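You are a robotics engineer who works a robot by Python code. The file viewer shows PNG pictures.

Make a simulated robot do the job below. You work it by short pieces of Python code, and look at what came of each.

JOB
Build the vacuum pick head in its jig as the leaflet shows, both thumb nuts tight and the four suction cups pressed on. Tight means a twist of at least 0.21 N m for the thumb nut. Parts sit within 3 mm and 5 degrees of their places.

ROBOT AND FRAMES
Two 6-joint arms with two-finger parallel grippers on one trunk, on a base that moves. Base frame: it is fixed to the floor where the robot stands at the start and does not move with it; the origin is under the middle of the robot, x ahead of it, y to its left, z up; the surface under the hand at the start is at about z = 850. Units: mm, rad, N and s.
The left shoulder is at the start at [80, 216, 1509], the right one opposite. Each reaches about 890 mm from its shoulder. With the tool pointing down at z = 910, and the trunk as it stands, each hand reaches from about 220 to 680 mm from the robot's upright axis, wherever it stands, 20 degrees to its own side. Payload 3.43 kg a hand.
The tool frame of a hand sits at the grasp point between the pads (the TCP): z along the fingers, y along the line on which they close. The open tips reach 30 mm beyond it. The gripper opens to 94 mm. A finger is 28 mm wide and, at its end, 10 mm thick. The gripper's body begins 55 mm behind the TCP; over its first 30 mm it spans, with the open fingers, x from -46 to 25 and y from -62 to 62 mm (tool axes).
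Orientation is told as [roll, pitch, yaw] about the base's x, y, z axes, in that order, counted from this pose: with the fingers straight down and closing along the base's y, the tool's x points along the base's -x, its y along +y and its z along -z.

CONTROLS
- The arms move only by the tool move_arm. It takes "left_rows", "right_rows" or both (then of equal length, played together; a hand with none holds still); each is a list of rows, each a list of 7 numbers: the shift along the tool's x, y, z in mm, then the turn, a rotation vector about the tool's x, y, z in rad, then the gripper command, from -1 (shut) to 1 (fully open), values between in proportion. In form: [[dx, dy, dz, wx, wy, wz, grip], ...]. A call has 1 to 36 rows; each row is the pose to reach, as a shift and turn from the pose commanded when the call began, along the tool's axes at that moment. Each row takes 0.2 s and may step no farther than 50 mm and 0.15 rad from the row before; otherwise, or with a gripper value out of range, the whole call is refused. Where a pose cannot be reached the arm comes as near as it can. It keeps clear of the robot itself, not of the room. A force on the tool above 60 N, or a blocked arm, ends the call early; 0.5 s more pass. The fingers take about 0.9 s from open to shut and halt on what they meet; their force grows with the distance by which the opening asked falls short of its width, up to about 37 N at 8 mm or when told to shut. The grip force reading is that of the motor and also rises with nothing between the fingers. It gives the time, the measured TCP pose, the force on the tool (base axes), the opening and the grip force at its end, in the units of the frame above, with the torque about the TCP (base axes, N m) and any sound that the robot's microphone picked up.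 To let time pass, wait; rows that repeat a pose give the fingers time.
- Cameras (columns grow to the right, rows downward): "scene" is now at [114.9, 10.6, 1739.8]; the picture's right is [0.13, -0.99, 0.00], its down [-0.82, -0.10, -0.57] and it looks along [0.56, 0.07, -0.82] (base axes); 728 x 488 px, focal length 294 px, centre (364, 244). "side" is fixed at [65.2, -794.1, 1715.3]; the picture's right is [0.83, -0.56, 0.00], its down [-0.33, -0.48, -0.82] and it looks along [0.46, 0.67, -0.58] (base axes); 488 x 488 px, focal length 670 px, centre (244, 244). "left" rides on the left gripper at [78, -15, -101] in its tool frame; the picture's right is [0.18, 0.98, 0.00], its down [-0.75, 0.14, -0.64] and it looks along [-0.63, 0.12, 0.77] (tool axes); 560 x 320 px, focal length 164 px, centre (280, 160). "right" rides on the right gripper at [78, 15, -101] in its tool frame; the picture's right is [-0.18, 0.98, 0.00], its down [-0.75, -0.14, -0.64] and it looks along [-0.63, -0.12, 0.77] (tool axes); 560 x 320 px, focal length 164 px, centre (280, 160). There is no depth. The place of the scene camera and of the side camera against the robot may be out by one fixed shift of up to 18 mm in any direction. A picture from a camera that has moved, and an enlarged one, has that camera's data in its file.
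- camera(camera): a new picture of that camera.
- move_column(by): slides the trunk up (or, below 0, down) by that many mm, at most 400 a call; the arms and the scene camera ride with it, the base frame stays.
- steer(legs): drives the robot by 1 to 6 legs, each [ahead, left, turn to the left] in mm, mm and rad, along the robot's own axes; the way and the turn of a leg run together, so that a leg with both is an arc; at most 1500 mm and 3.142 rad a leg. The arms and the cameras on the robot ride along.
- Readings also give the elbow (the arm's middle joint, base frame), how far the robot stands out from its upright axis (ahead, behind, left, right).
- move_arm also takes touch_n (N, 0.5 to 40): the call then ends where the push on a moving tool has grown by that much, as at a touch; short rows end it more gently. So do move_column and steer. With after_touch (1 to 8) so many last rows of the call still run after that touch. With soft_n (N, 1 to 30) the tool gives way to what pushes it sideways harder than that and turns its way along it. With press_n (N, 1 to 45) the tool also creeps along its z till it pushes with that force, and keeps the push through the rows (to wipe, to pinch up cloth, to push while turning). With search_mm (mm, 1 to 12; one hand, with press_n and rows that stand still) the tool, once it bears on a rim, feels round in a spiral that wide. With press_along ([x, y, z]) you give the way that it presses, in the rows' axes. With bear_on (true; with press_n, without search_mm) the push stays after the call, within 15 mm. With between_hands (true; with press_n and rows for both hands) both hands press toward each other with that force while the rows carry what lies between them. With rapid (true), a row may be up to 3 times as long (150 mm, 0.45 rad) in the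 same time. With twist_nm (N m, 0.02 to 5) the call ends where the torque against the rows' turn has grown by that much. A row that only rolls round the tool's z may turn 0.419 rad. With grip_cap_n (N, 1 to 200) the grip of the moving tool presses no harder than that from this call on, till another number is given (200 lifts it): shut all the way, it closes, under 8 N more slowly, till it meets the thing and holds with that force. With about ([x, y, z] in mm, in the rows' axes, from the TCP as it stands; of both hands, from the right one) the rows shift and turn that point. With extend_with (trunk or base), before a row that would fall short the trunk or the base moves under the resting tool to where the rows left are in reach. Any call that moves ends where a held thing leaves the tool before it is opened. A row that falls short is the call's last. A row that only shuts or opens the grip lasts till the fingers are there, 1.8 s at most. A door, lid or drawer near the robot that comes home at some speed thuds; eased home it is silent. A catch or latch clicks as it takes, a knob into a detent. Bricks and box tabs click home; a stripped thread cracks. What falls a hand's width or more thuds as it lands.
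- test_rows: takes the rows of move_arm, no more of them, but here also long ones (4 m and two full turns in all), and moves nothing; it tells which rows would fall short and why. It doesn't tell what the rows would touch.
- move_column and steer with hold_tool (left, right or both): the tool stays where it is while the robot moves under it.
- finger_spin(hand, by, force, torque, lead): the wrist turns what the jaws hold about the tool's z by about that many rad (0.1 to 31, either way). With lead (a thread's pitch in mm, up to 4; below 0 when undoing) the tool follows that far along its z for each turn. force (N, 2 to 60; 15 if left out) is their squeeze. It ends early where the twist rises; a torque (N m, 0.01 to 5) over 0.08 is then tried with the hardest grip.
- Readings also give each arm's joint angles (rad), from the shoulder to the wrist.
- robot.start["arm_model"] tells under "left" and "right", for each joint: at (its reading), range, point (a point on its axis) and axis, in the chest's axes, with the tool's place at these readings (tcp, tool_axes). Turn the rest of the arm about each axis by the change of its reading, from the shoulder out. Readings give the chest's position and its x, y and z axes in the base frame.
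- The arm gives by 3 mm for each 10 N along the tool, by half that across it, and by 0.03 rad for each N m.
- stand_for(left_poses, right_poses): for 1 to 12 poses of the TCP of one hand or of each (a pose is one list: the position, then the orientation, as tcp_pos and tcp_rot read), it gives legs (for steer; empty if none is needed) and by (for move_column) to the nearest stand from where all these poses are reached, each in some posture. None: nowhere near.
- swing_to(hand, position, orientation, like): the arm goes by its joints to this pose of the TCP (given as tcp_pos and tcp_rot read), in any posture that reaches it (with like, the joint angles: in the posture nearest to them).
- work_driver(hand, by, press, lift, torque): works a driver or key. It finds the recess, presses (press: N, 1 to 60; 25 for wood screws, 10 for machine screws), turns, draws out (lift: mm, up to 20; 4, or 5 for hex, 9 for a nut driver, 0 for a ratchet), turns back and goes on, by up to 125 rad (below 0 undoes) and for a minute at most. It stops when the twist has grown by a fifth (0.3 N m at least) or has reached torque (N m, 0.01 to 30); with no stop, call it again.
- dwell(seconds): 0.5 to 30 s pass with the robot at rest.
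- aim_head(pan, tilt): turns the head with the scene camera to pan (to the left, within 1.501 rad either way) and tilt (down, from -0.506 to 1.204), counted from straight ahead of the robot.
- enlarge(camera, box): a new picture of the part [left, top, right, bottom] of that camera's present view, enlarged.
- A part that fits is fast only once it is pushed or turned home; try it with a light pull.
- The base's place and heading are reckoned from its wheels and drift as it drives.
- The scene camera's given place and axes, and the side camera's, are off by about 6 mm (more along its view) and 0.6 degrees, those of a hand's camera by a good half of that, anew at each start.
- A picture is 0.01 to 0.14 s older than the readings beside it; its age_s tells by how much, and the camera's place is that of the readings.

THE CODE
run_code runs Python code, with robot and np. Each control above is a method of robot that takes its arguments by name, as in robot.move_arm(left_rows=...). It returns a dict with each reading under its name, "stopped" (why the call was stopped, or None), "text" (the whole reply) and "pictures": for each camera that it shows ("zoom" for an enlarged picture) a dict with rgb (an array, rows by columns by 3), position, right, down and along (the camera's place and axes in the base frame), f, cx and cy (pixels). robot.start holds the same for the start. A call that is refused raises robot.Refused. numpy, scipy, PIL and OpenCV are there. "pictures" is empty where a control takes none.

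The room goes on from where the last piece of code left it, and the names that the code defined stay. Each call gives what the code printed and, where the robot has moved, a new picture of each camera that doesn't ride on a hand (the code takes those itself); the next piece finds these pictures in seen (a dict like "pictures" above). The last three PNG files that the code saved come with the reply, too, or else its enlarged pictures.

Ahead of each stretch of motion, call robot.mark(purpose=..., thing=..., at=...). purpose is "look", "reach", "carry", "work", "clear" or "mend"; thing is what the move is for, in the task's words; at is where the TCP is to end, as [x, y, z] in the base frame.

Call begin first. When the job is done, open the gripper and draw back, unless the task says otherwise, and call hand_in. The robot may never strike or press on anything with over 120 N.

Request:
begin()

```text
The code runs in /workdir/runs/start0.
time: 0.0
left_tcp_pos: [532.2, 249.2, 1071.5]
left_tcp_rot: [0.001, 0.0, 0.0]
left_wrist_force: [0.6, 0.3, -0.2]
left_torque: [-0.02, 0.01, 0.0]
left_grip_width: 94.1
left_gripper_force: 0.1
left_joint angles: [0.075, 0.323, 0.0, 1.682, 0.0, -2.005, -0.075]
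left_elbow: [231.7, 227.0, 1178.8]
right_tcp_pos: [581.2, -246.0, 1071.4]
right_tcp_rot: [-0.002, 0.001, -0.001]
right_wrist_force: [-0.1, -0.2, 0.3]
right_torque: [-0.01, 0.06, 0.01]
right_grip_width: 94.0
right_gripper_force: 0.1
right_joint angles: [0.059, 0.452, 0.0, 1.482, 0.0, -1.934, -0.059]
right_elbow: [270.5, -225.5, 1198.3]
trunk travel left (down, up): [-840.0, 0.0]
robot x, y, heading: [-0.5, 0.2, 0.003]
stands out: [627.0, 332.0, 311.0, 307.0]
chest position: [0.3, 0.3, 1507.8]
chest axes: [[1.0, 0.0, -0.0003], [0.0, 1.0, 0.0], [0.0003, 0.0, 1.0]]
head pan, tilt: [0.126, 0.969]
at 0 s; pictures: scene, side
```

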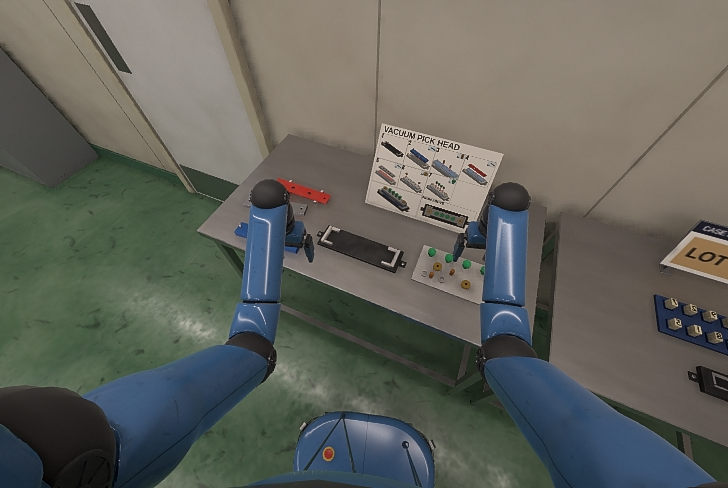

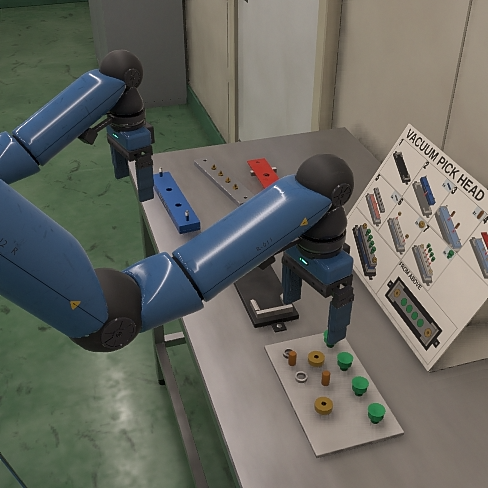

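```python
from PIL import Image
import numpy as np, cv2
def sv(p,name,scale=1):
    im=Image.fromarray(p['rgb'] if isinstance(p,dict) else p)
    if scale!=1: im=im.resize((int(im.width*scale),int(im.height*scale)),Image.LANCZOS)
    im.save(name)
r=robot.enlarge(camera='scene',box=[360,115,510,235])
print(r['text']); z0=r['pictures']['zoom']; print(z0['rgb'].shape,{k:v for k,v in z0.items() if k!='rgb'})
sv(z0,'a.png',1.5)
print(robot.start.keys())
print(robot.start['arm_model'])
```

```text
4.07 times; it has an f, cx and cy of its own
(488, 728, 3) {'position': array([ 114.9,   10.6, 1739.8]), 'right': array([ 0.1253, -0.9921,  0.    ]), 'down': array([-0.8178, -0.1033, -0.5662]), 'along': array([ 0.5617,  0.071 , -0.8243]), 'f': 1193.6, 'cx': 75.3, 'cy': 524.6, 'age_s': 0.119}
dict_keys(['stopped', 'text', 'time', 'left_tcp_pos', 'left_tcp_rot', 'left_wrist_force', 'left_torque', 'left_grip_width', 'left_gripper_force', 'left_joint angles', 'left_elbow', 'right_tcp_pos', 'right_tcp_rot', 'right_wrist_force', 'right_torque', 'right_grip_width', 'right_gripper_force', 'right_joint angles', 'right_elbow', 'trunk travel left (down, up)', 'robot x, y, heading', 'stands out', 'chest position', 'chest axes', 'head pan, tilt', 'pictures', 'arm_model'])
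{'left': {'at': [0.07435, 0.32323, 0.0, 1.68267, 0.0, -2.00591, -0.07435], 'range': [[-1.8675, 1.8675], [-1.15192, 2.16421], [0.0, 0.0], [0.03491, 2.56563], [-2.86234, 2.86234], [-2.00713, 2.00713], [-3.00197, 3.00197]], 'point': [[79.6, 215.6, 102.1], [79.6, 215.6, 0.2], [114.1, 218.2, -102.9], [229.5, 226.8, -331.6], [336.9, 234.8, -322.4], [532.2, 249.4, -231.3], [532.2, 249.4, -301.3]], 'axis': [[-0.0003, 0.0, 1.0], [0.0744, -0.9972, 0.0], [0.0, 0.0, 0.0], [0.0744, -0.9972, 0.0], [-0.9042, -0.0674, -0.4217], [0.0744, -0.9972, 0.0], [-0.0002, 0.0, 1.0]], 'slides': [False, False, False, False, False, False, False], 'tcp': [532.2, 249.4, -436.3], 'tool_axes': [[-1.0, 0.0, -0.0002], [0.0, 1.0, 0.0], [0.0002, 0.0, -1.0]]}, 'right': {'at': [0.05864, 0.45256, 0.0, 1.48109, 0.0, -1.93365, -0.05864], 'range': [[-1.8675, 1.8675], [-1.15192, 2.16421], [0.0, 0.0], [0.03491, 2.56563], [-2.86234, 2.86234], [-2.00713, 2.00713], [-3.00197, 3.00197]], 'point': [[79.6, -215.6, 102.1], [79.6, -215.6, 0.2], [127.1, -218.4, -97.5], [271.1, -226.9, -309.5], [379.1, -233.2, -308.0], [580.6, -245.1, -231.3], [580.6, -245.1, -301.3]], 'axis': [[0.0003, 0.0, -1.0], [-0.0587, -0.9983, 0.0], [0.0, 0.0, 0.0], [-0.0587, -0.9983, 0.0], [0.9332, -0.0548, 0.3552], [-0.0587, -0.9983, 0.0], [0.0003, 0.0, -1.0]], 'slides': [False, False, False, False, False, False, False], 'tcp': [580.7, -245.1, -436.3], 'tool_axes': [[-1.0, 0.0001, -0.0003], [0.0001, 1.0, 0.0], [0.0003, 0.0, -1.0]]}}
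at 0 s; pictures: a.png
```

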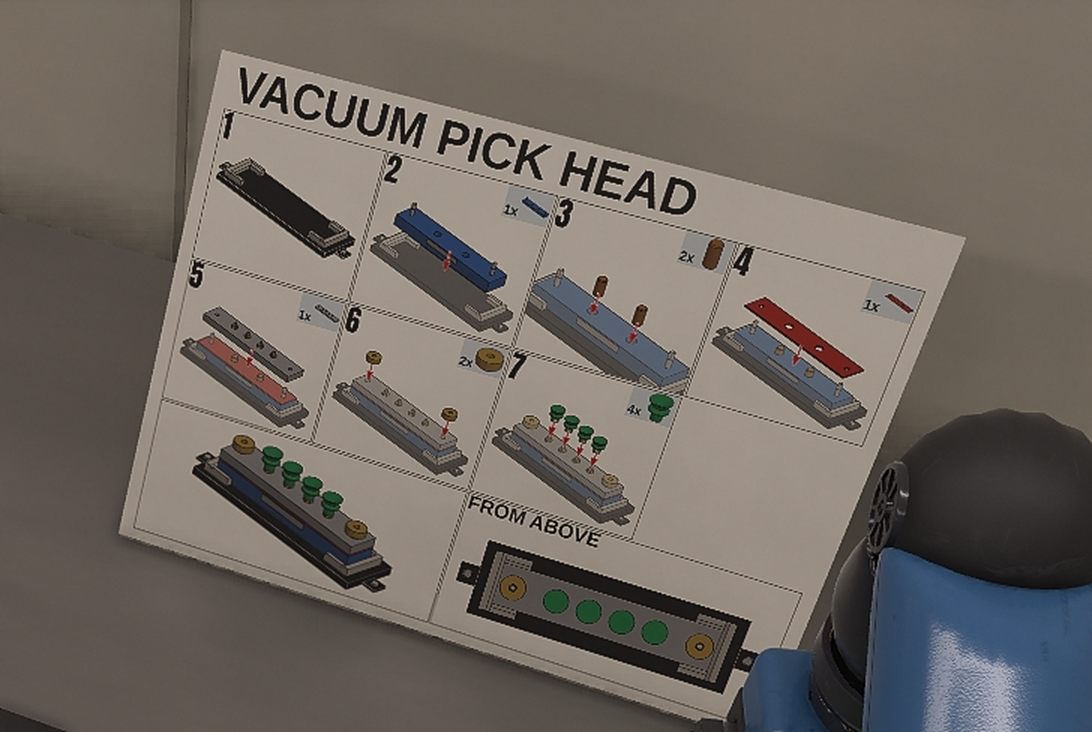

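```python
def zoom(cam,box,name=None,scale=1.5):
    r=robot.enlarge(camera=cam,box=box); z=r['pictures']['zoom']
    if name: sv(z,name,scale)
    return z
z=zoom('scene',[372,132,442,179],'a.png',1.7)
z=zoom('scene',[428,148,498,195],'b.png',1.7)
z=zoom('scene',[368,155,458,215],'c.png',1.7)
```

```text
at 0 s; pictures: a.png, b.png, c.png
```

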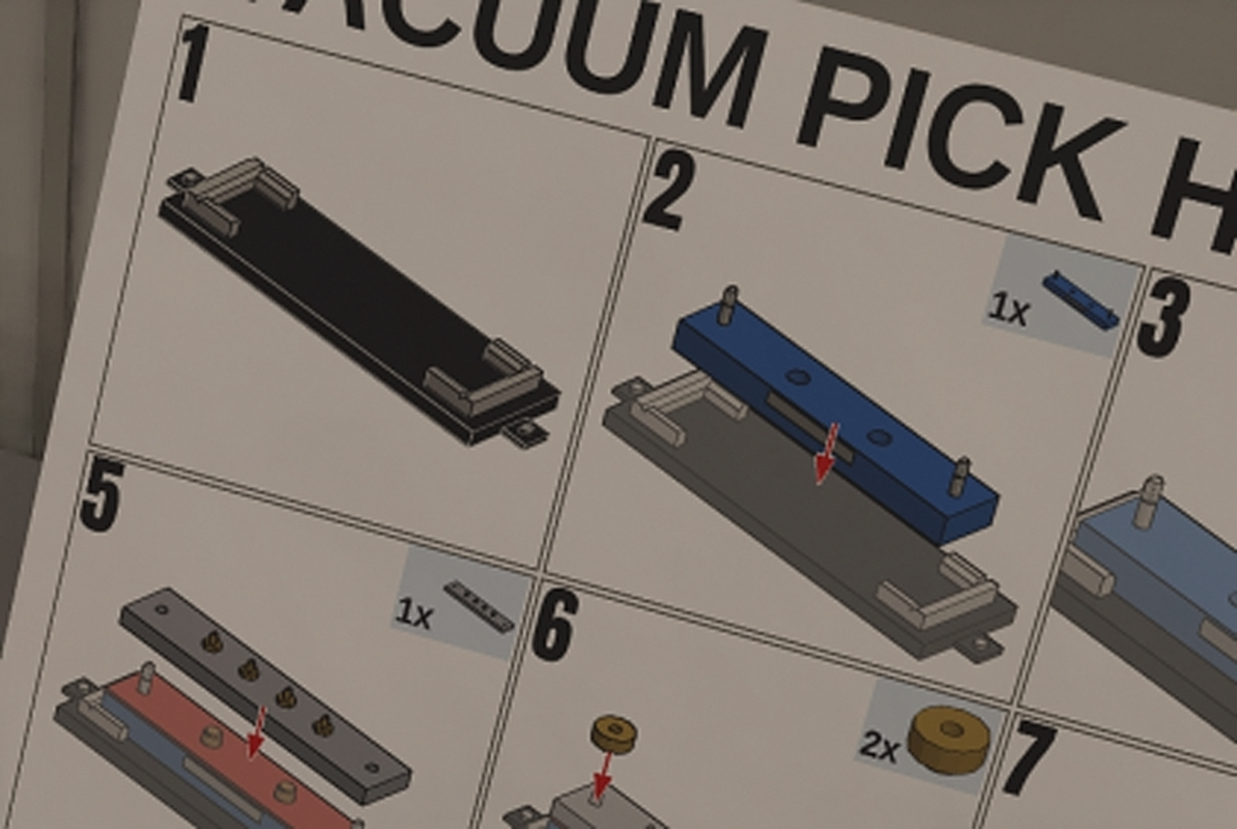

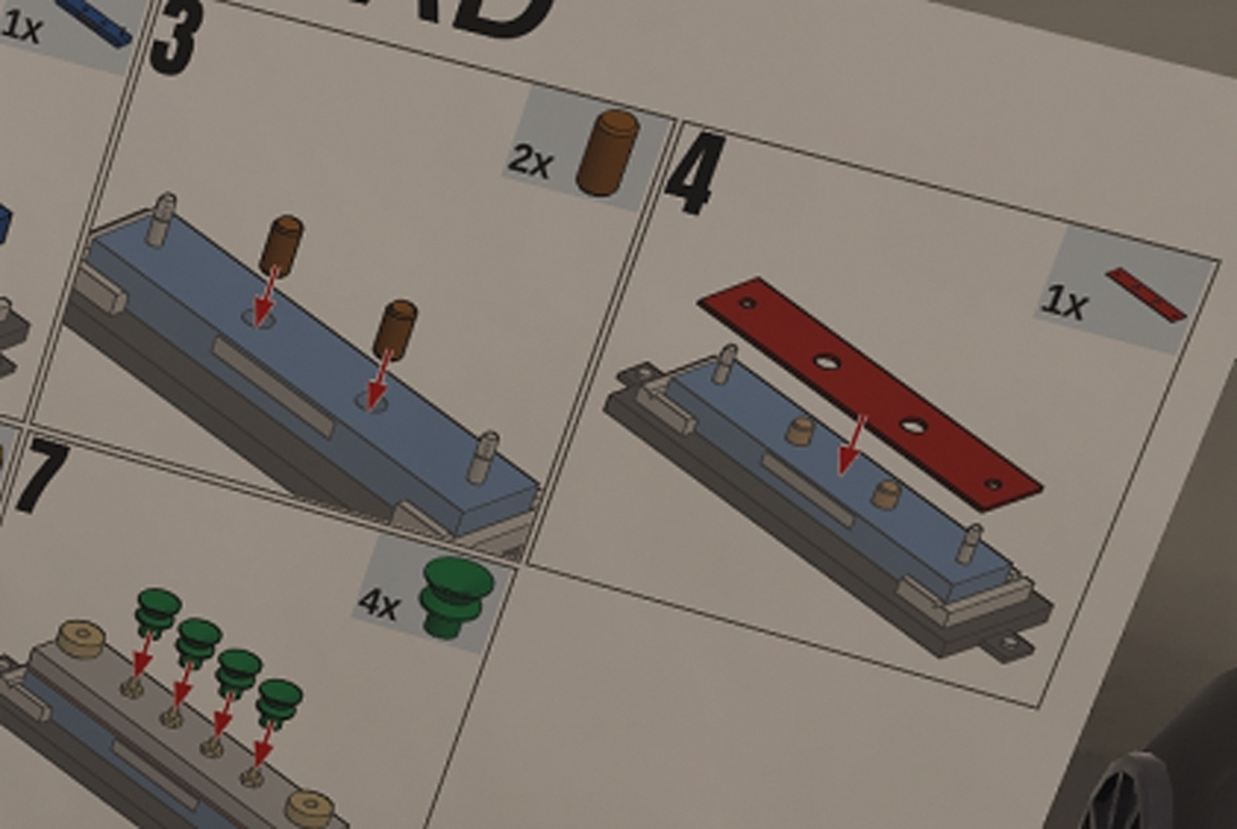

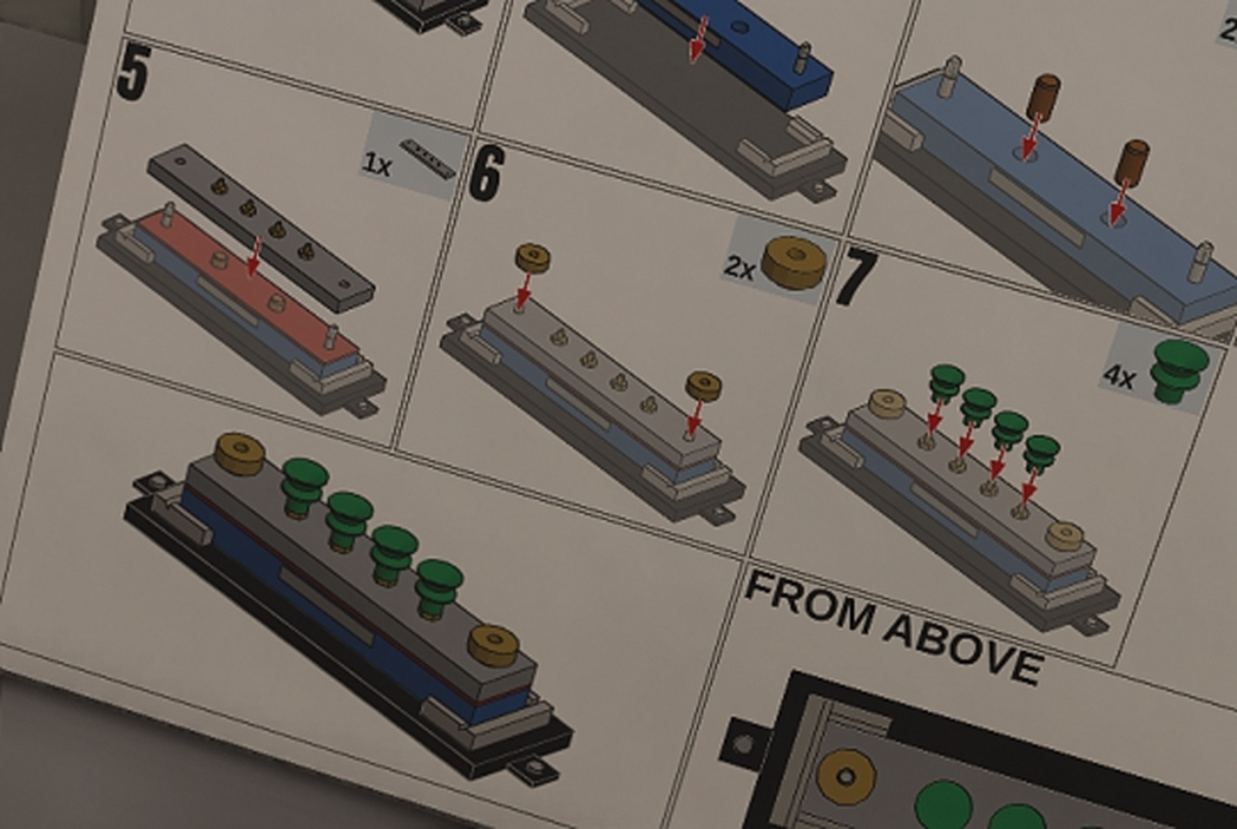

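```python
zs_jig=zoom('scene',[305,210,415,284],'a.png',1.7)
zs_tray=zoom('scene',[400,235,505,305],'b.png',1.7)
zs_pl=zoom('scene',[220,165,345,260],'c.png',1.7)
```

```text
at 0 s; pictures: a.png, b.png, c.png
```

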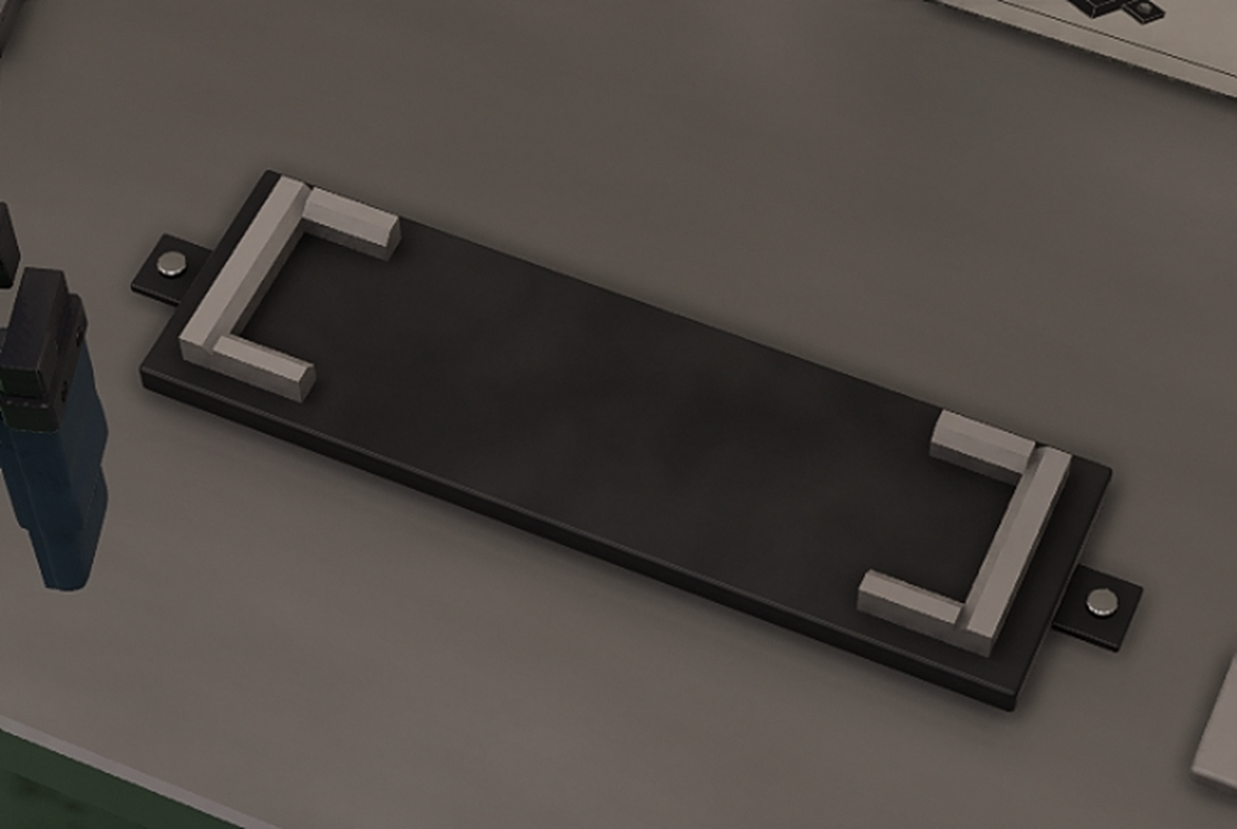

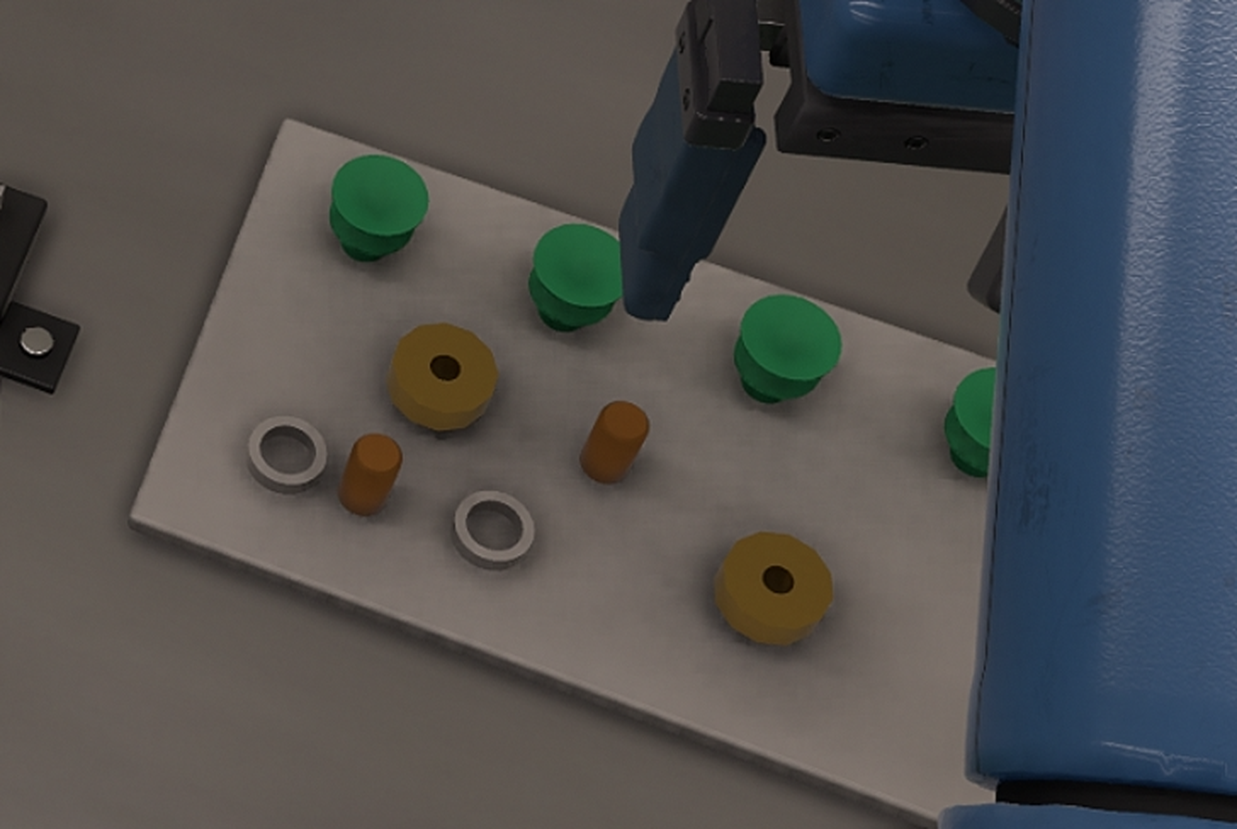

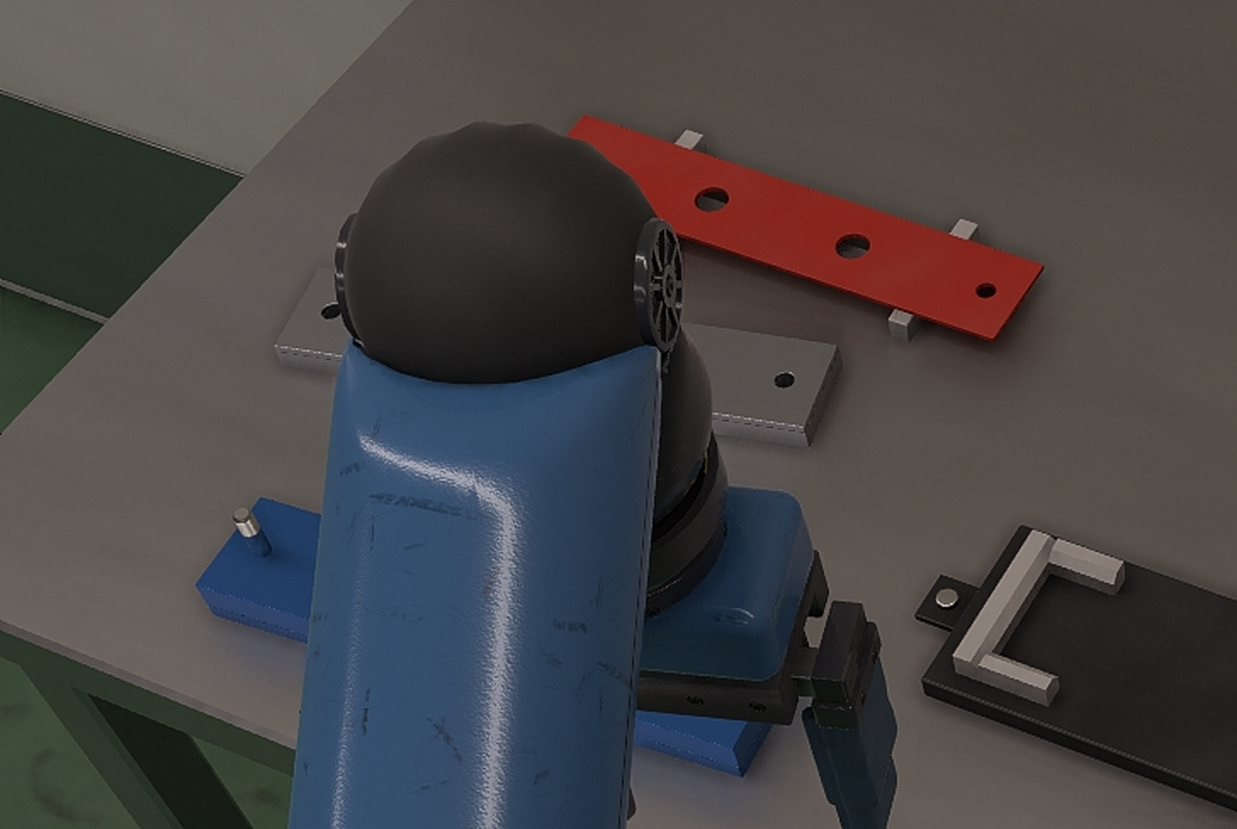

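```python
zd_jig=zoom('side',[215,240,315,340],'a.png',2)
zd_tray=zoom('side',[270,315,400,445],'b.png',2)
zd_pl=zoom('side',[145,125,285,265],'c.png',2)
```

```text
at 0 s; pictures: a.png, b.png, c.png
```

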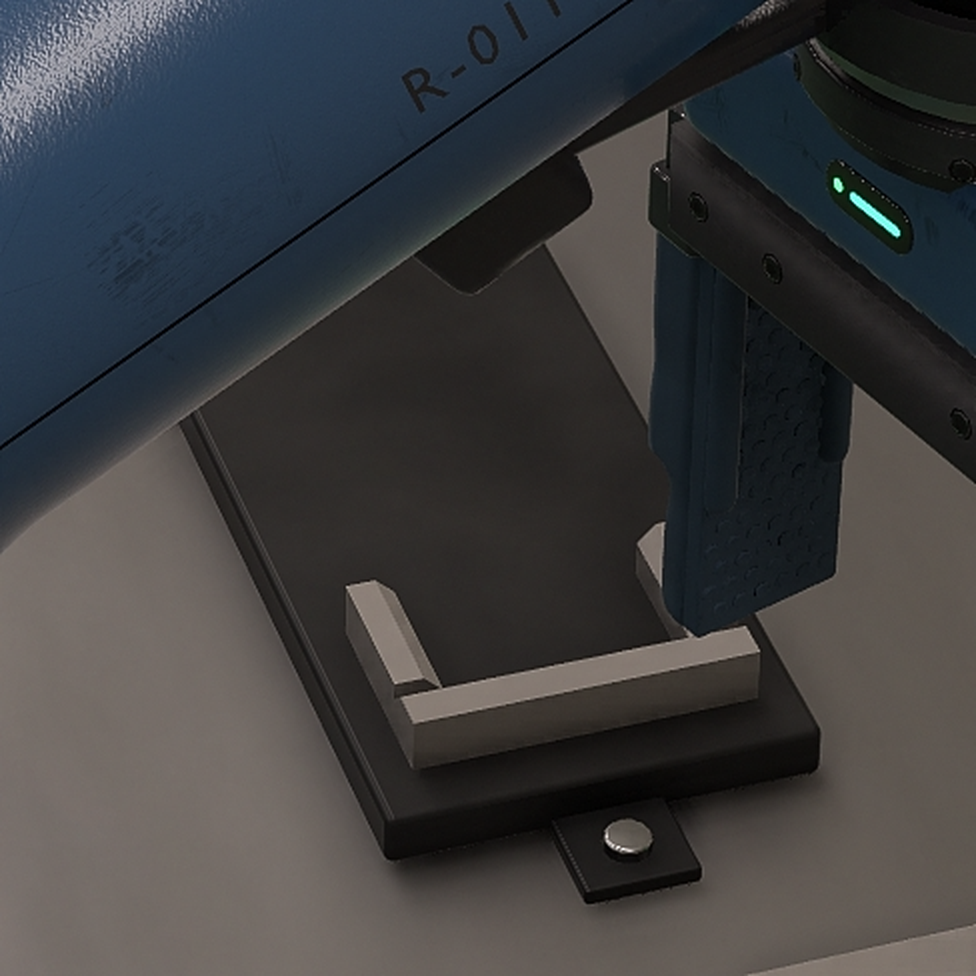

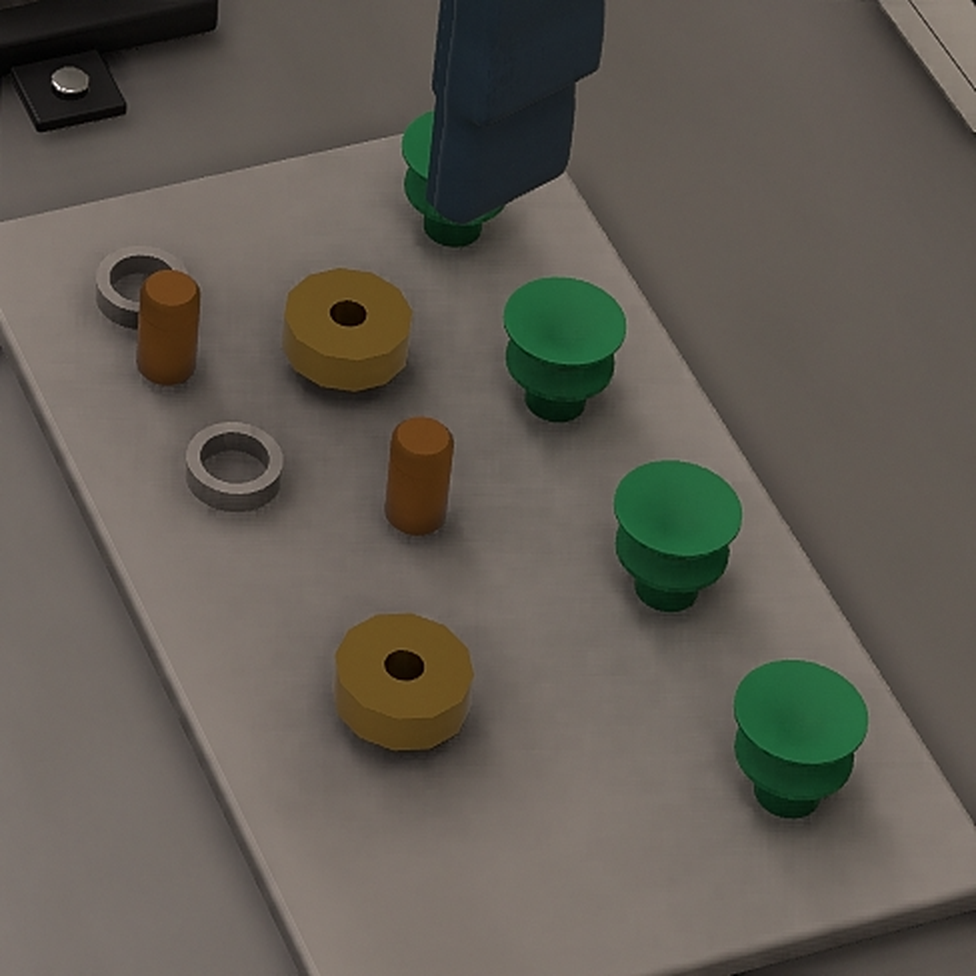

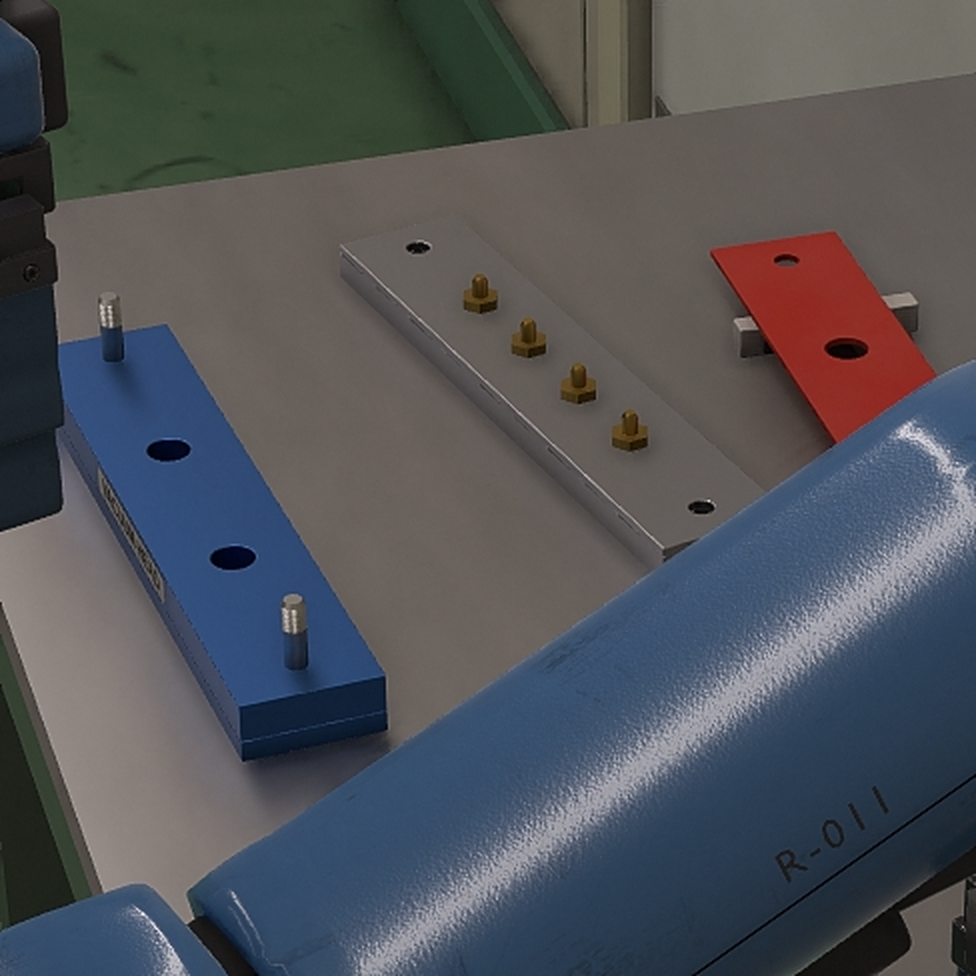

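```python
L0=robot.camera(camera='left')['pictures']['left']; R0=robot.camera(camera='right')['pictures']['right']
sv(L0,'a.png',2); sv(R0,'b.png',2)
print({k:v for k,v in L0.items() if k!='rgb'});print({k:v for k,v in R0.items() if k!='rgb'})
```

```text
{'position': array([ 456.3,  234.4, 1172.4]), 'right': array([-1.848e-01,  9.828e-01, -6.000e-04]), 'down': array([0.7538, 0.1421, 0.6416]), 'along': array([ 0.6306,  0.1181, -0.767 ]), 'f': 164.3, 'cx': 280.0, 'cy': 160.0, 'age_s': 0.132}
{'position': array([ 505. , -230.2, 1172.7]), 'right': array([ 1.838e-01,  9.830e-01, -8.000e-04]), 'down': array([ 0.7535, -0.1404,  0.6422]), 'along': array([ 0.6311, -0.1187, -0.7666]), 'f': 164.3, 'cx': 280.0, 'cy': 160.0, 'age_s': 0.123}
at 0 s; pictures: a.png, b.png
```

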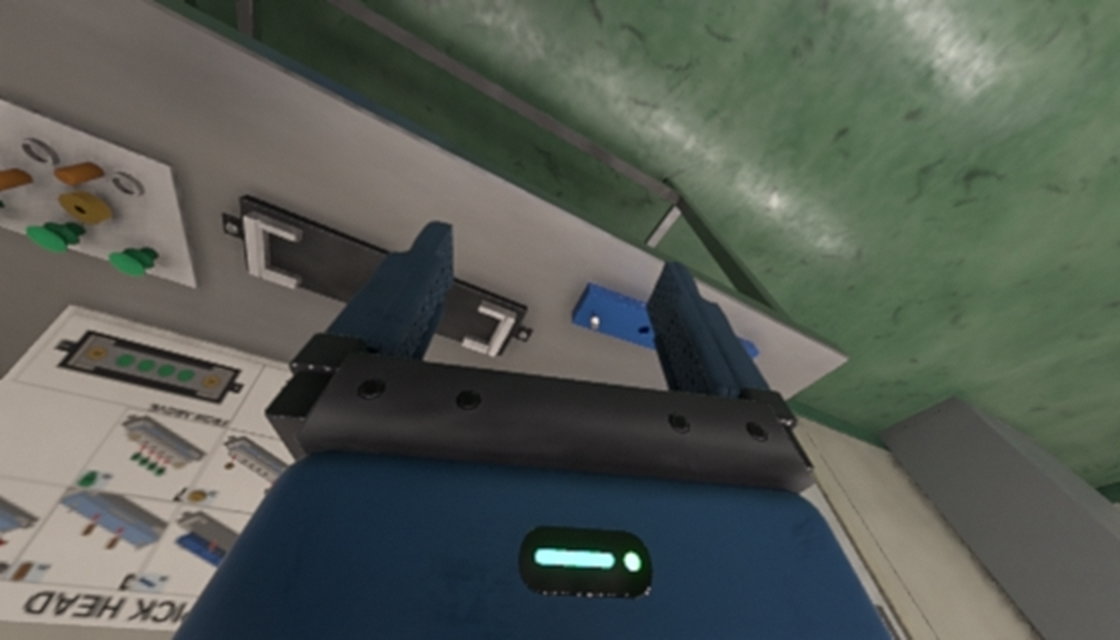

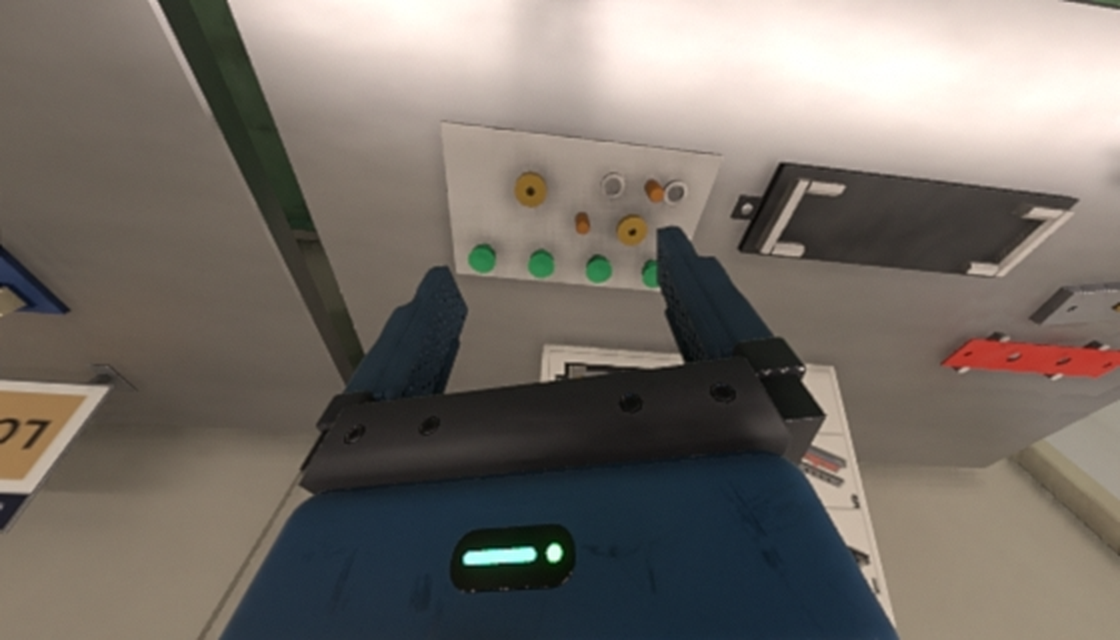

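```python
import time, pickle
from scipy.spatial.transform import Rotation as Rot
from scipy.optimize import least_squares
SZ={'scene':(728,488),'side':(488,488),'left':(560,320),'right':(560,320)}
def mosaic(cam,box,k=6):
    """picture of box at k times, stitched from enlargements"""
    W,H=SZ[cam]; base=robot.camera(camera=cam)['pictures'][cam]
    l,t,r_,b=[int(round(v)) for v in box]; l=max(l,0);t=max(t,0);r_=min(r_,W);b=min(b,H)
    tw,th=W/k,H/k
    out=np.zeros(((b-t)*k,(r_-l)*k,3),np.float32); wt=np.zeros(out.shape[:2],np.float32)
    f=base['f']*k; cx=(base['cx']-l)*k; cy=(base['cy']-t)*k
    nx=max(1,int(np.ceil((r_-l-4)/(tw-4)))); ny=max(1,int(np.ceil((b-t-4)/(th-4))))
    for x in (np.linspace(l,r_-tw,nx) if nx>1 else [(l+r_-tw)/2]):
        for y in (np.linspace(t,b-th,ny) if ny>1 else [(t+b-th)/2]):
            x=min(max(x,0),W-tw); y=min(max(y,0),H-th)
            z=robot.enlarge(camera=cam,box=[int(round(x)),int(round(y)),int(round(x+tw)),int(round(y+th))])['pictures']['zoom']
            s=f/z['f']
            M=np.array([[s,0,cx-0.5-s*(z['cx']-0.5)],[0,s,cy-0.5-s*(z['cy']-0.5)]])
            yy,xx=np.mgrid[:H,:W]; w=np.minimum(np.minimum(xx+1,W-xx),np.minimum(yy+1,H-yy)).astype(np.float32)
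            w=cv2.warpAffine(w,M,(out.shape[1],out.shape[0]))
            out+=cv2.warpAffine(z['rgb'].astype(np.float32),M,(out.shape[1],out.shape[0]),flags=cv2.INTER_CUBIC,borderMode=cv2.BORDER_REPLICATE)*w[...,None]; wt+=w
    out=np.clip(out/np.maximum(wt,1e-6)[...,None],0,255).astype(np.uint8)
    p={k_:base[k_] for k_ in ('position','right','down','along')}; p.update(rgb=out,f=f,cx=cx,cy=cy,cam=cam)
    return p
t=time.time()
PIC={}
PIC['s0']=mosaic('scene',[220,165,505,305]); print(time.time()-t)
PIC['d0']=mosaic('side',[100,140,410,460]); print(time.time()-t)
PIC['l0']=mosaic('left',[0,40,420,250]); print(time.time()-t)
PIC['r0']=mosaic('right',[140,50,560,250]); print(time.time()-t)
z=robot.enlarge(camera='left',box=[100,100,193,153]); print(z['text'],{k:v for k,v in z['pictures']['zoom'].items() if k!='rgb'})
sv(PIC['s0'],'a.png');sv(PIC['l0'],'b.png',0.7);sv(PIC['r0'],'c.png',0.7)
```

```text
4.072808504104614
15.722848653793335
27.587335348129272
37.168986082077026
6.02 times; it has an f, cx and cy of its own {'position': array([ 456.3,  234.4, 1172.4]), 'right': array([-1.848e-01,  9.828e-01, -6.000e-04]), 'down': array([0.7538, 0.1421, 0.6416]), 'along': array([ 0.6306,  0.1181, -0.767 ]), 'f': 989.5, 'cx': 1083.9, 'cy': 361.7, 'age_s': 0.132}
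at 0 s; pictures: a.png, b.png, c.png
```

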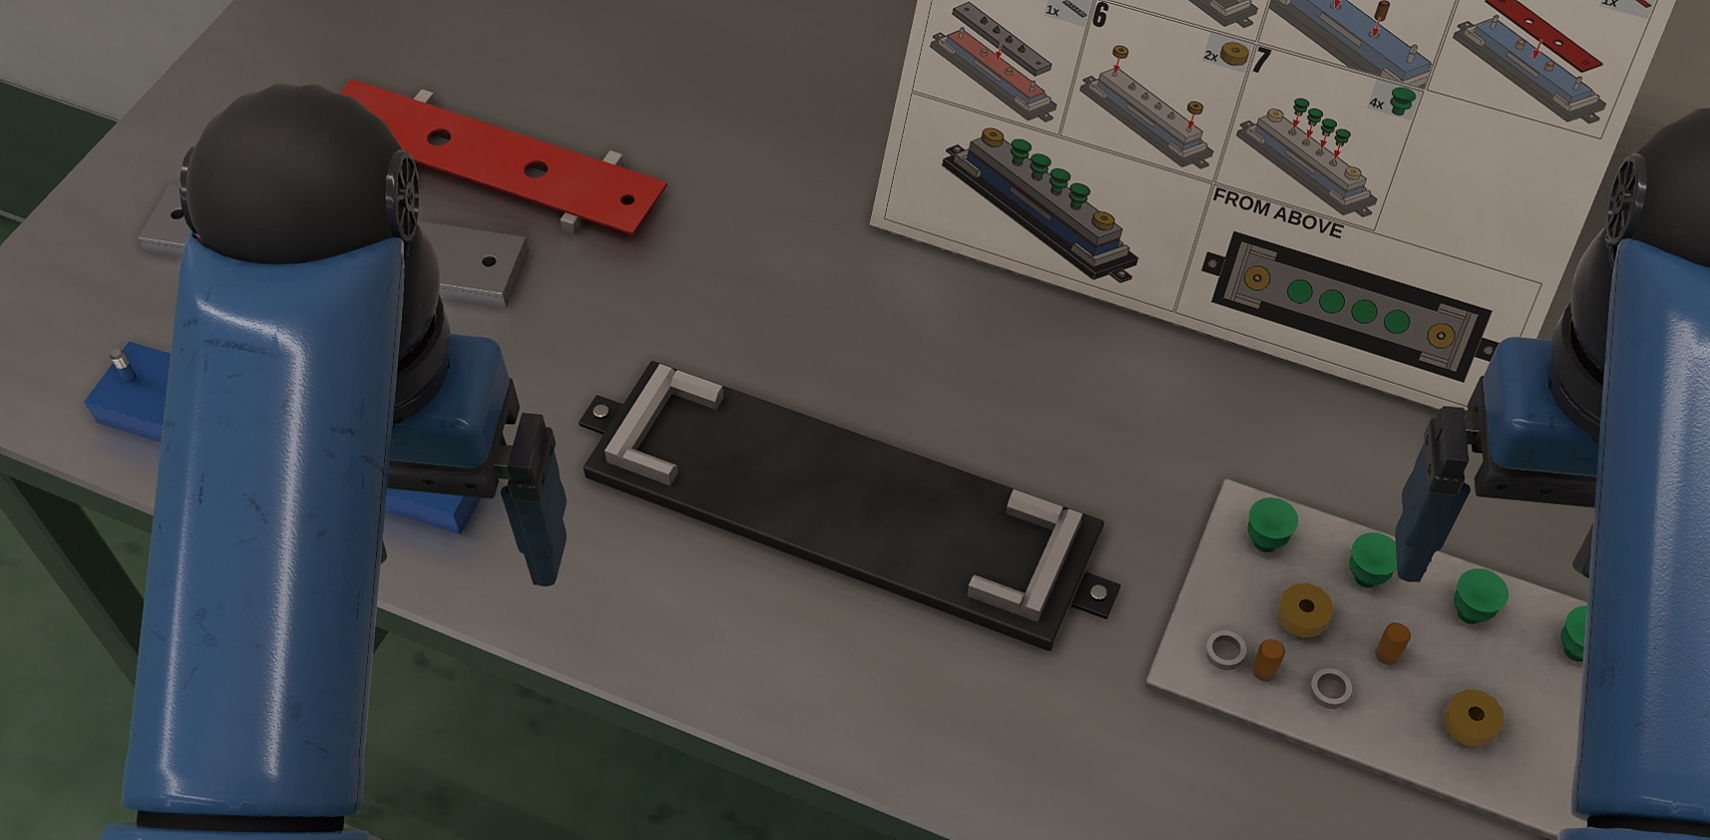

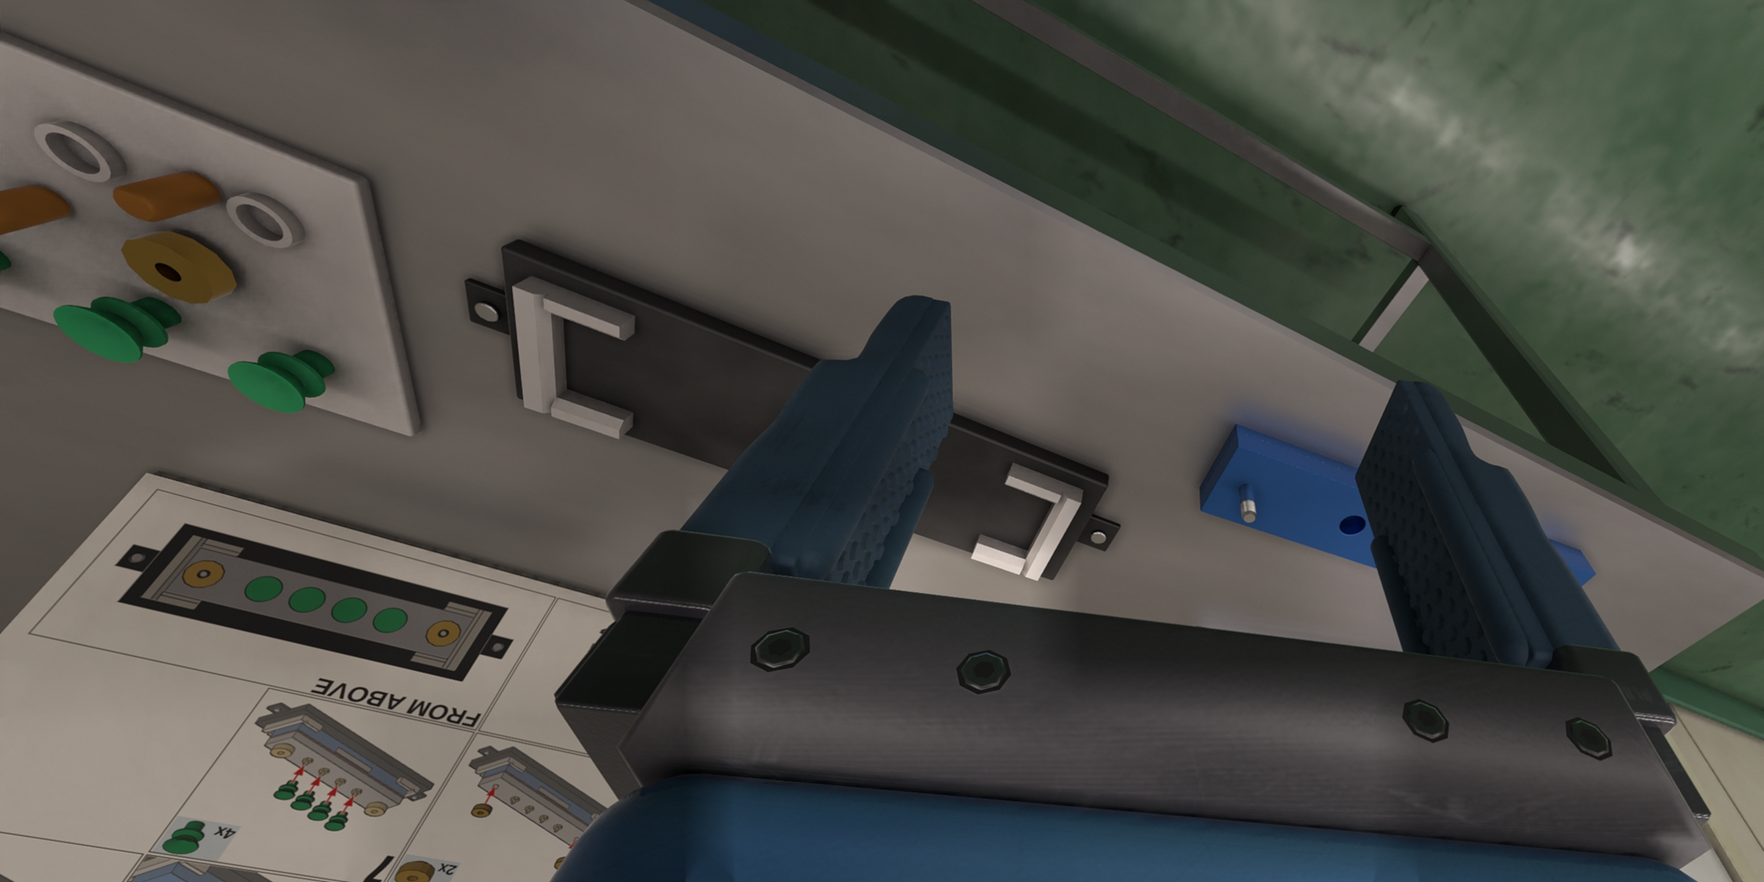

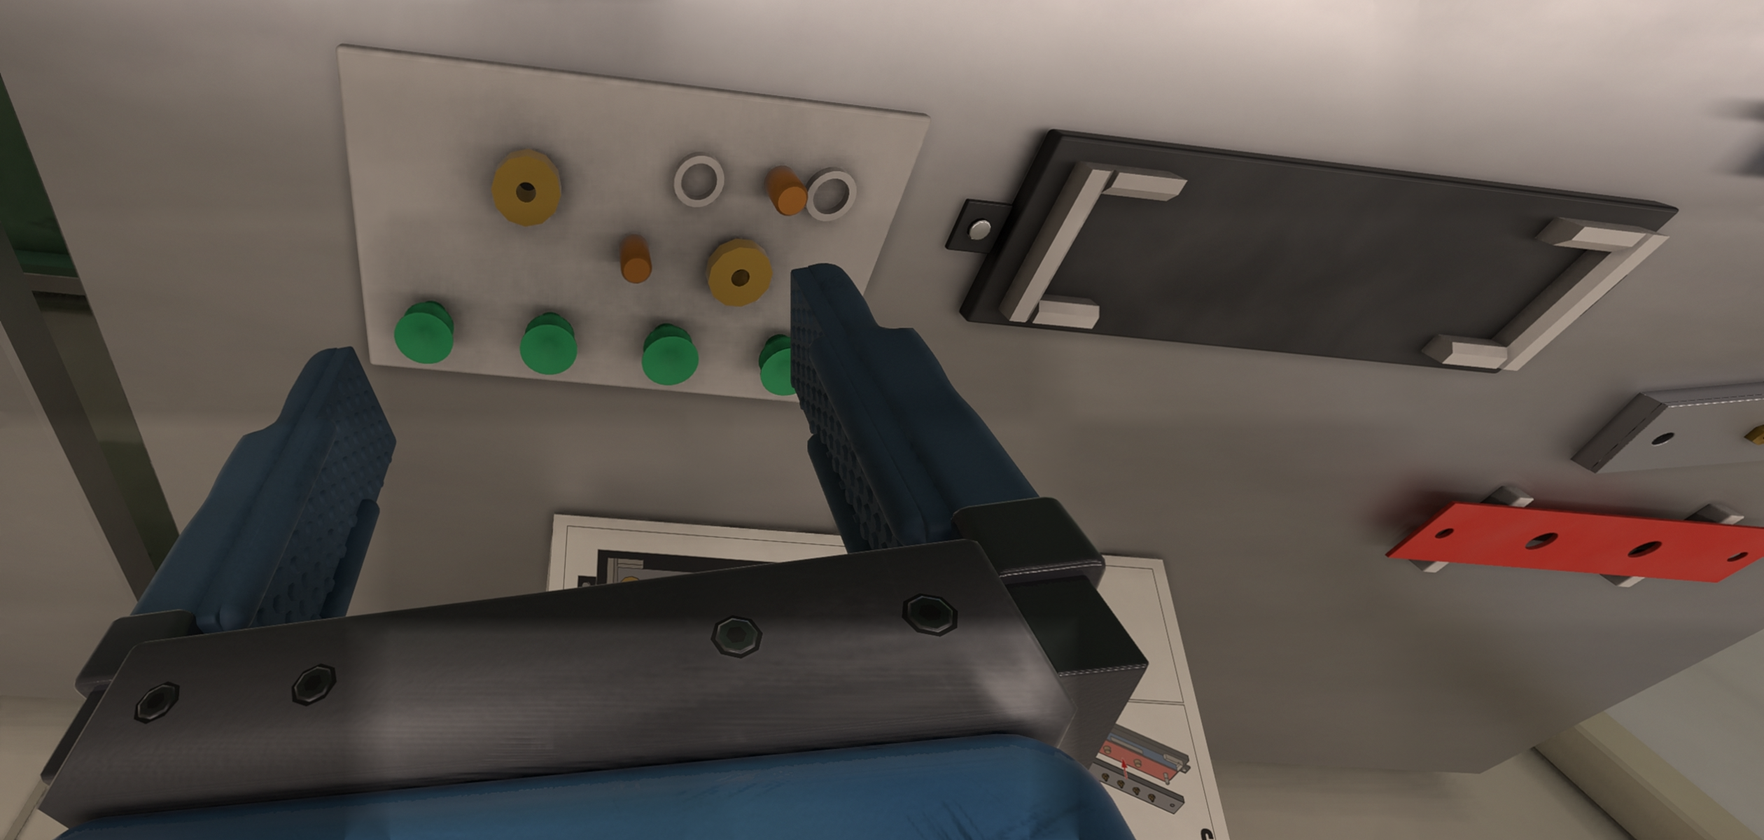

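```python
sv(PIC['d0']['rgb'][:1000,:1200],'a.png'); sv(PIC['d0']['rgb'][700:,700:],'b.png')
```

```text
at 0 s; pictures: a.png, b.png
```

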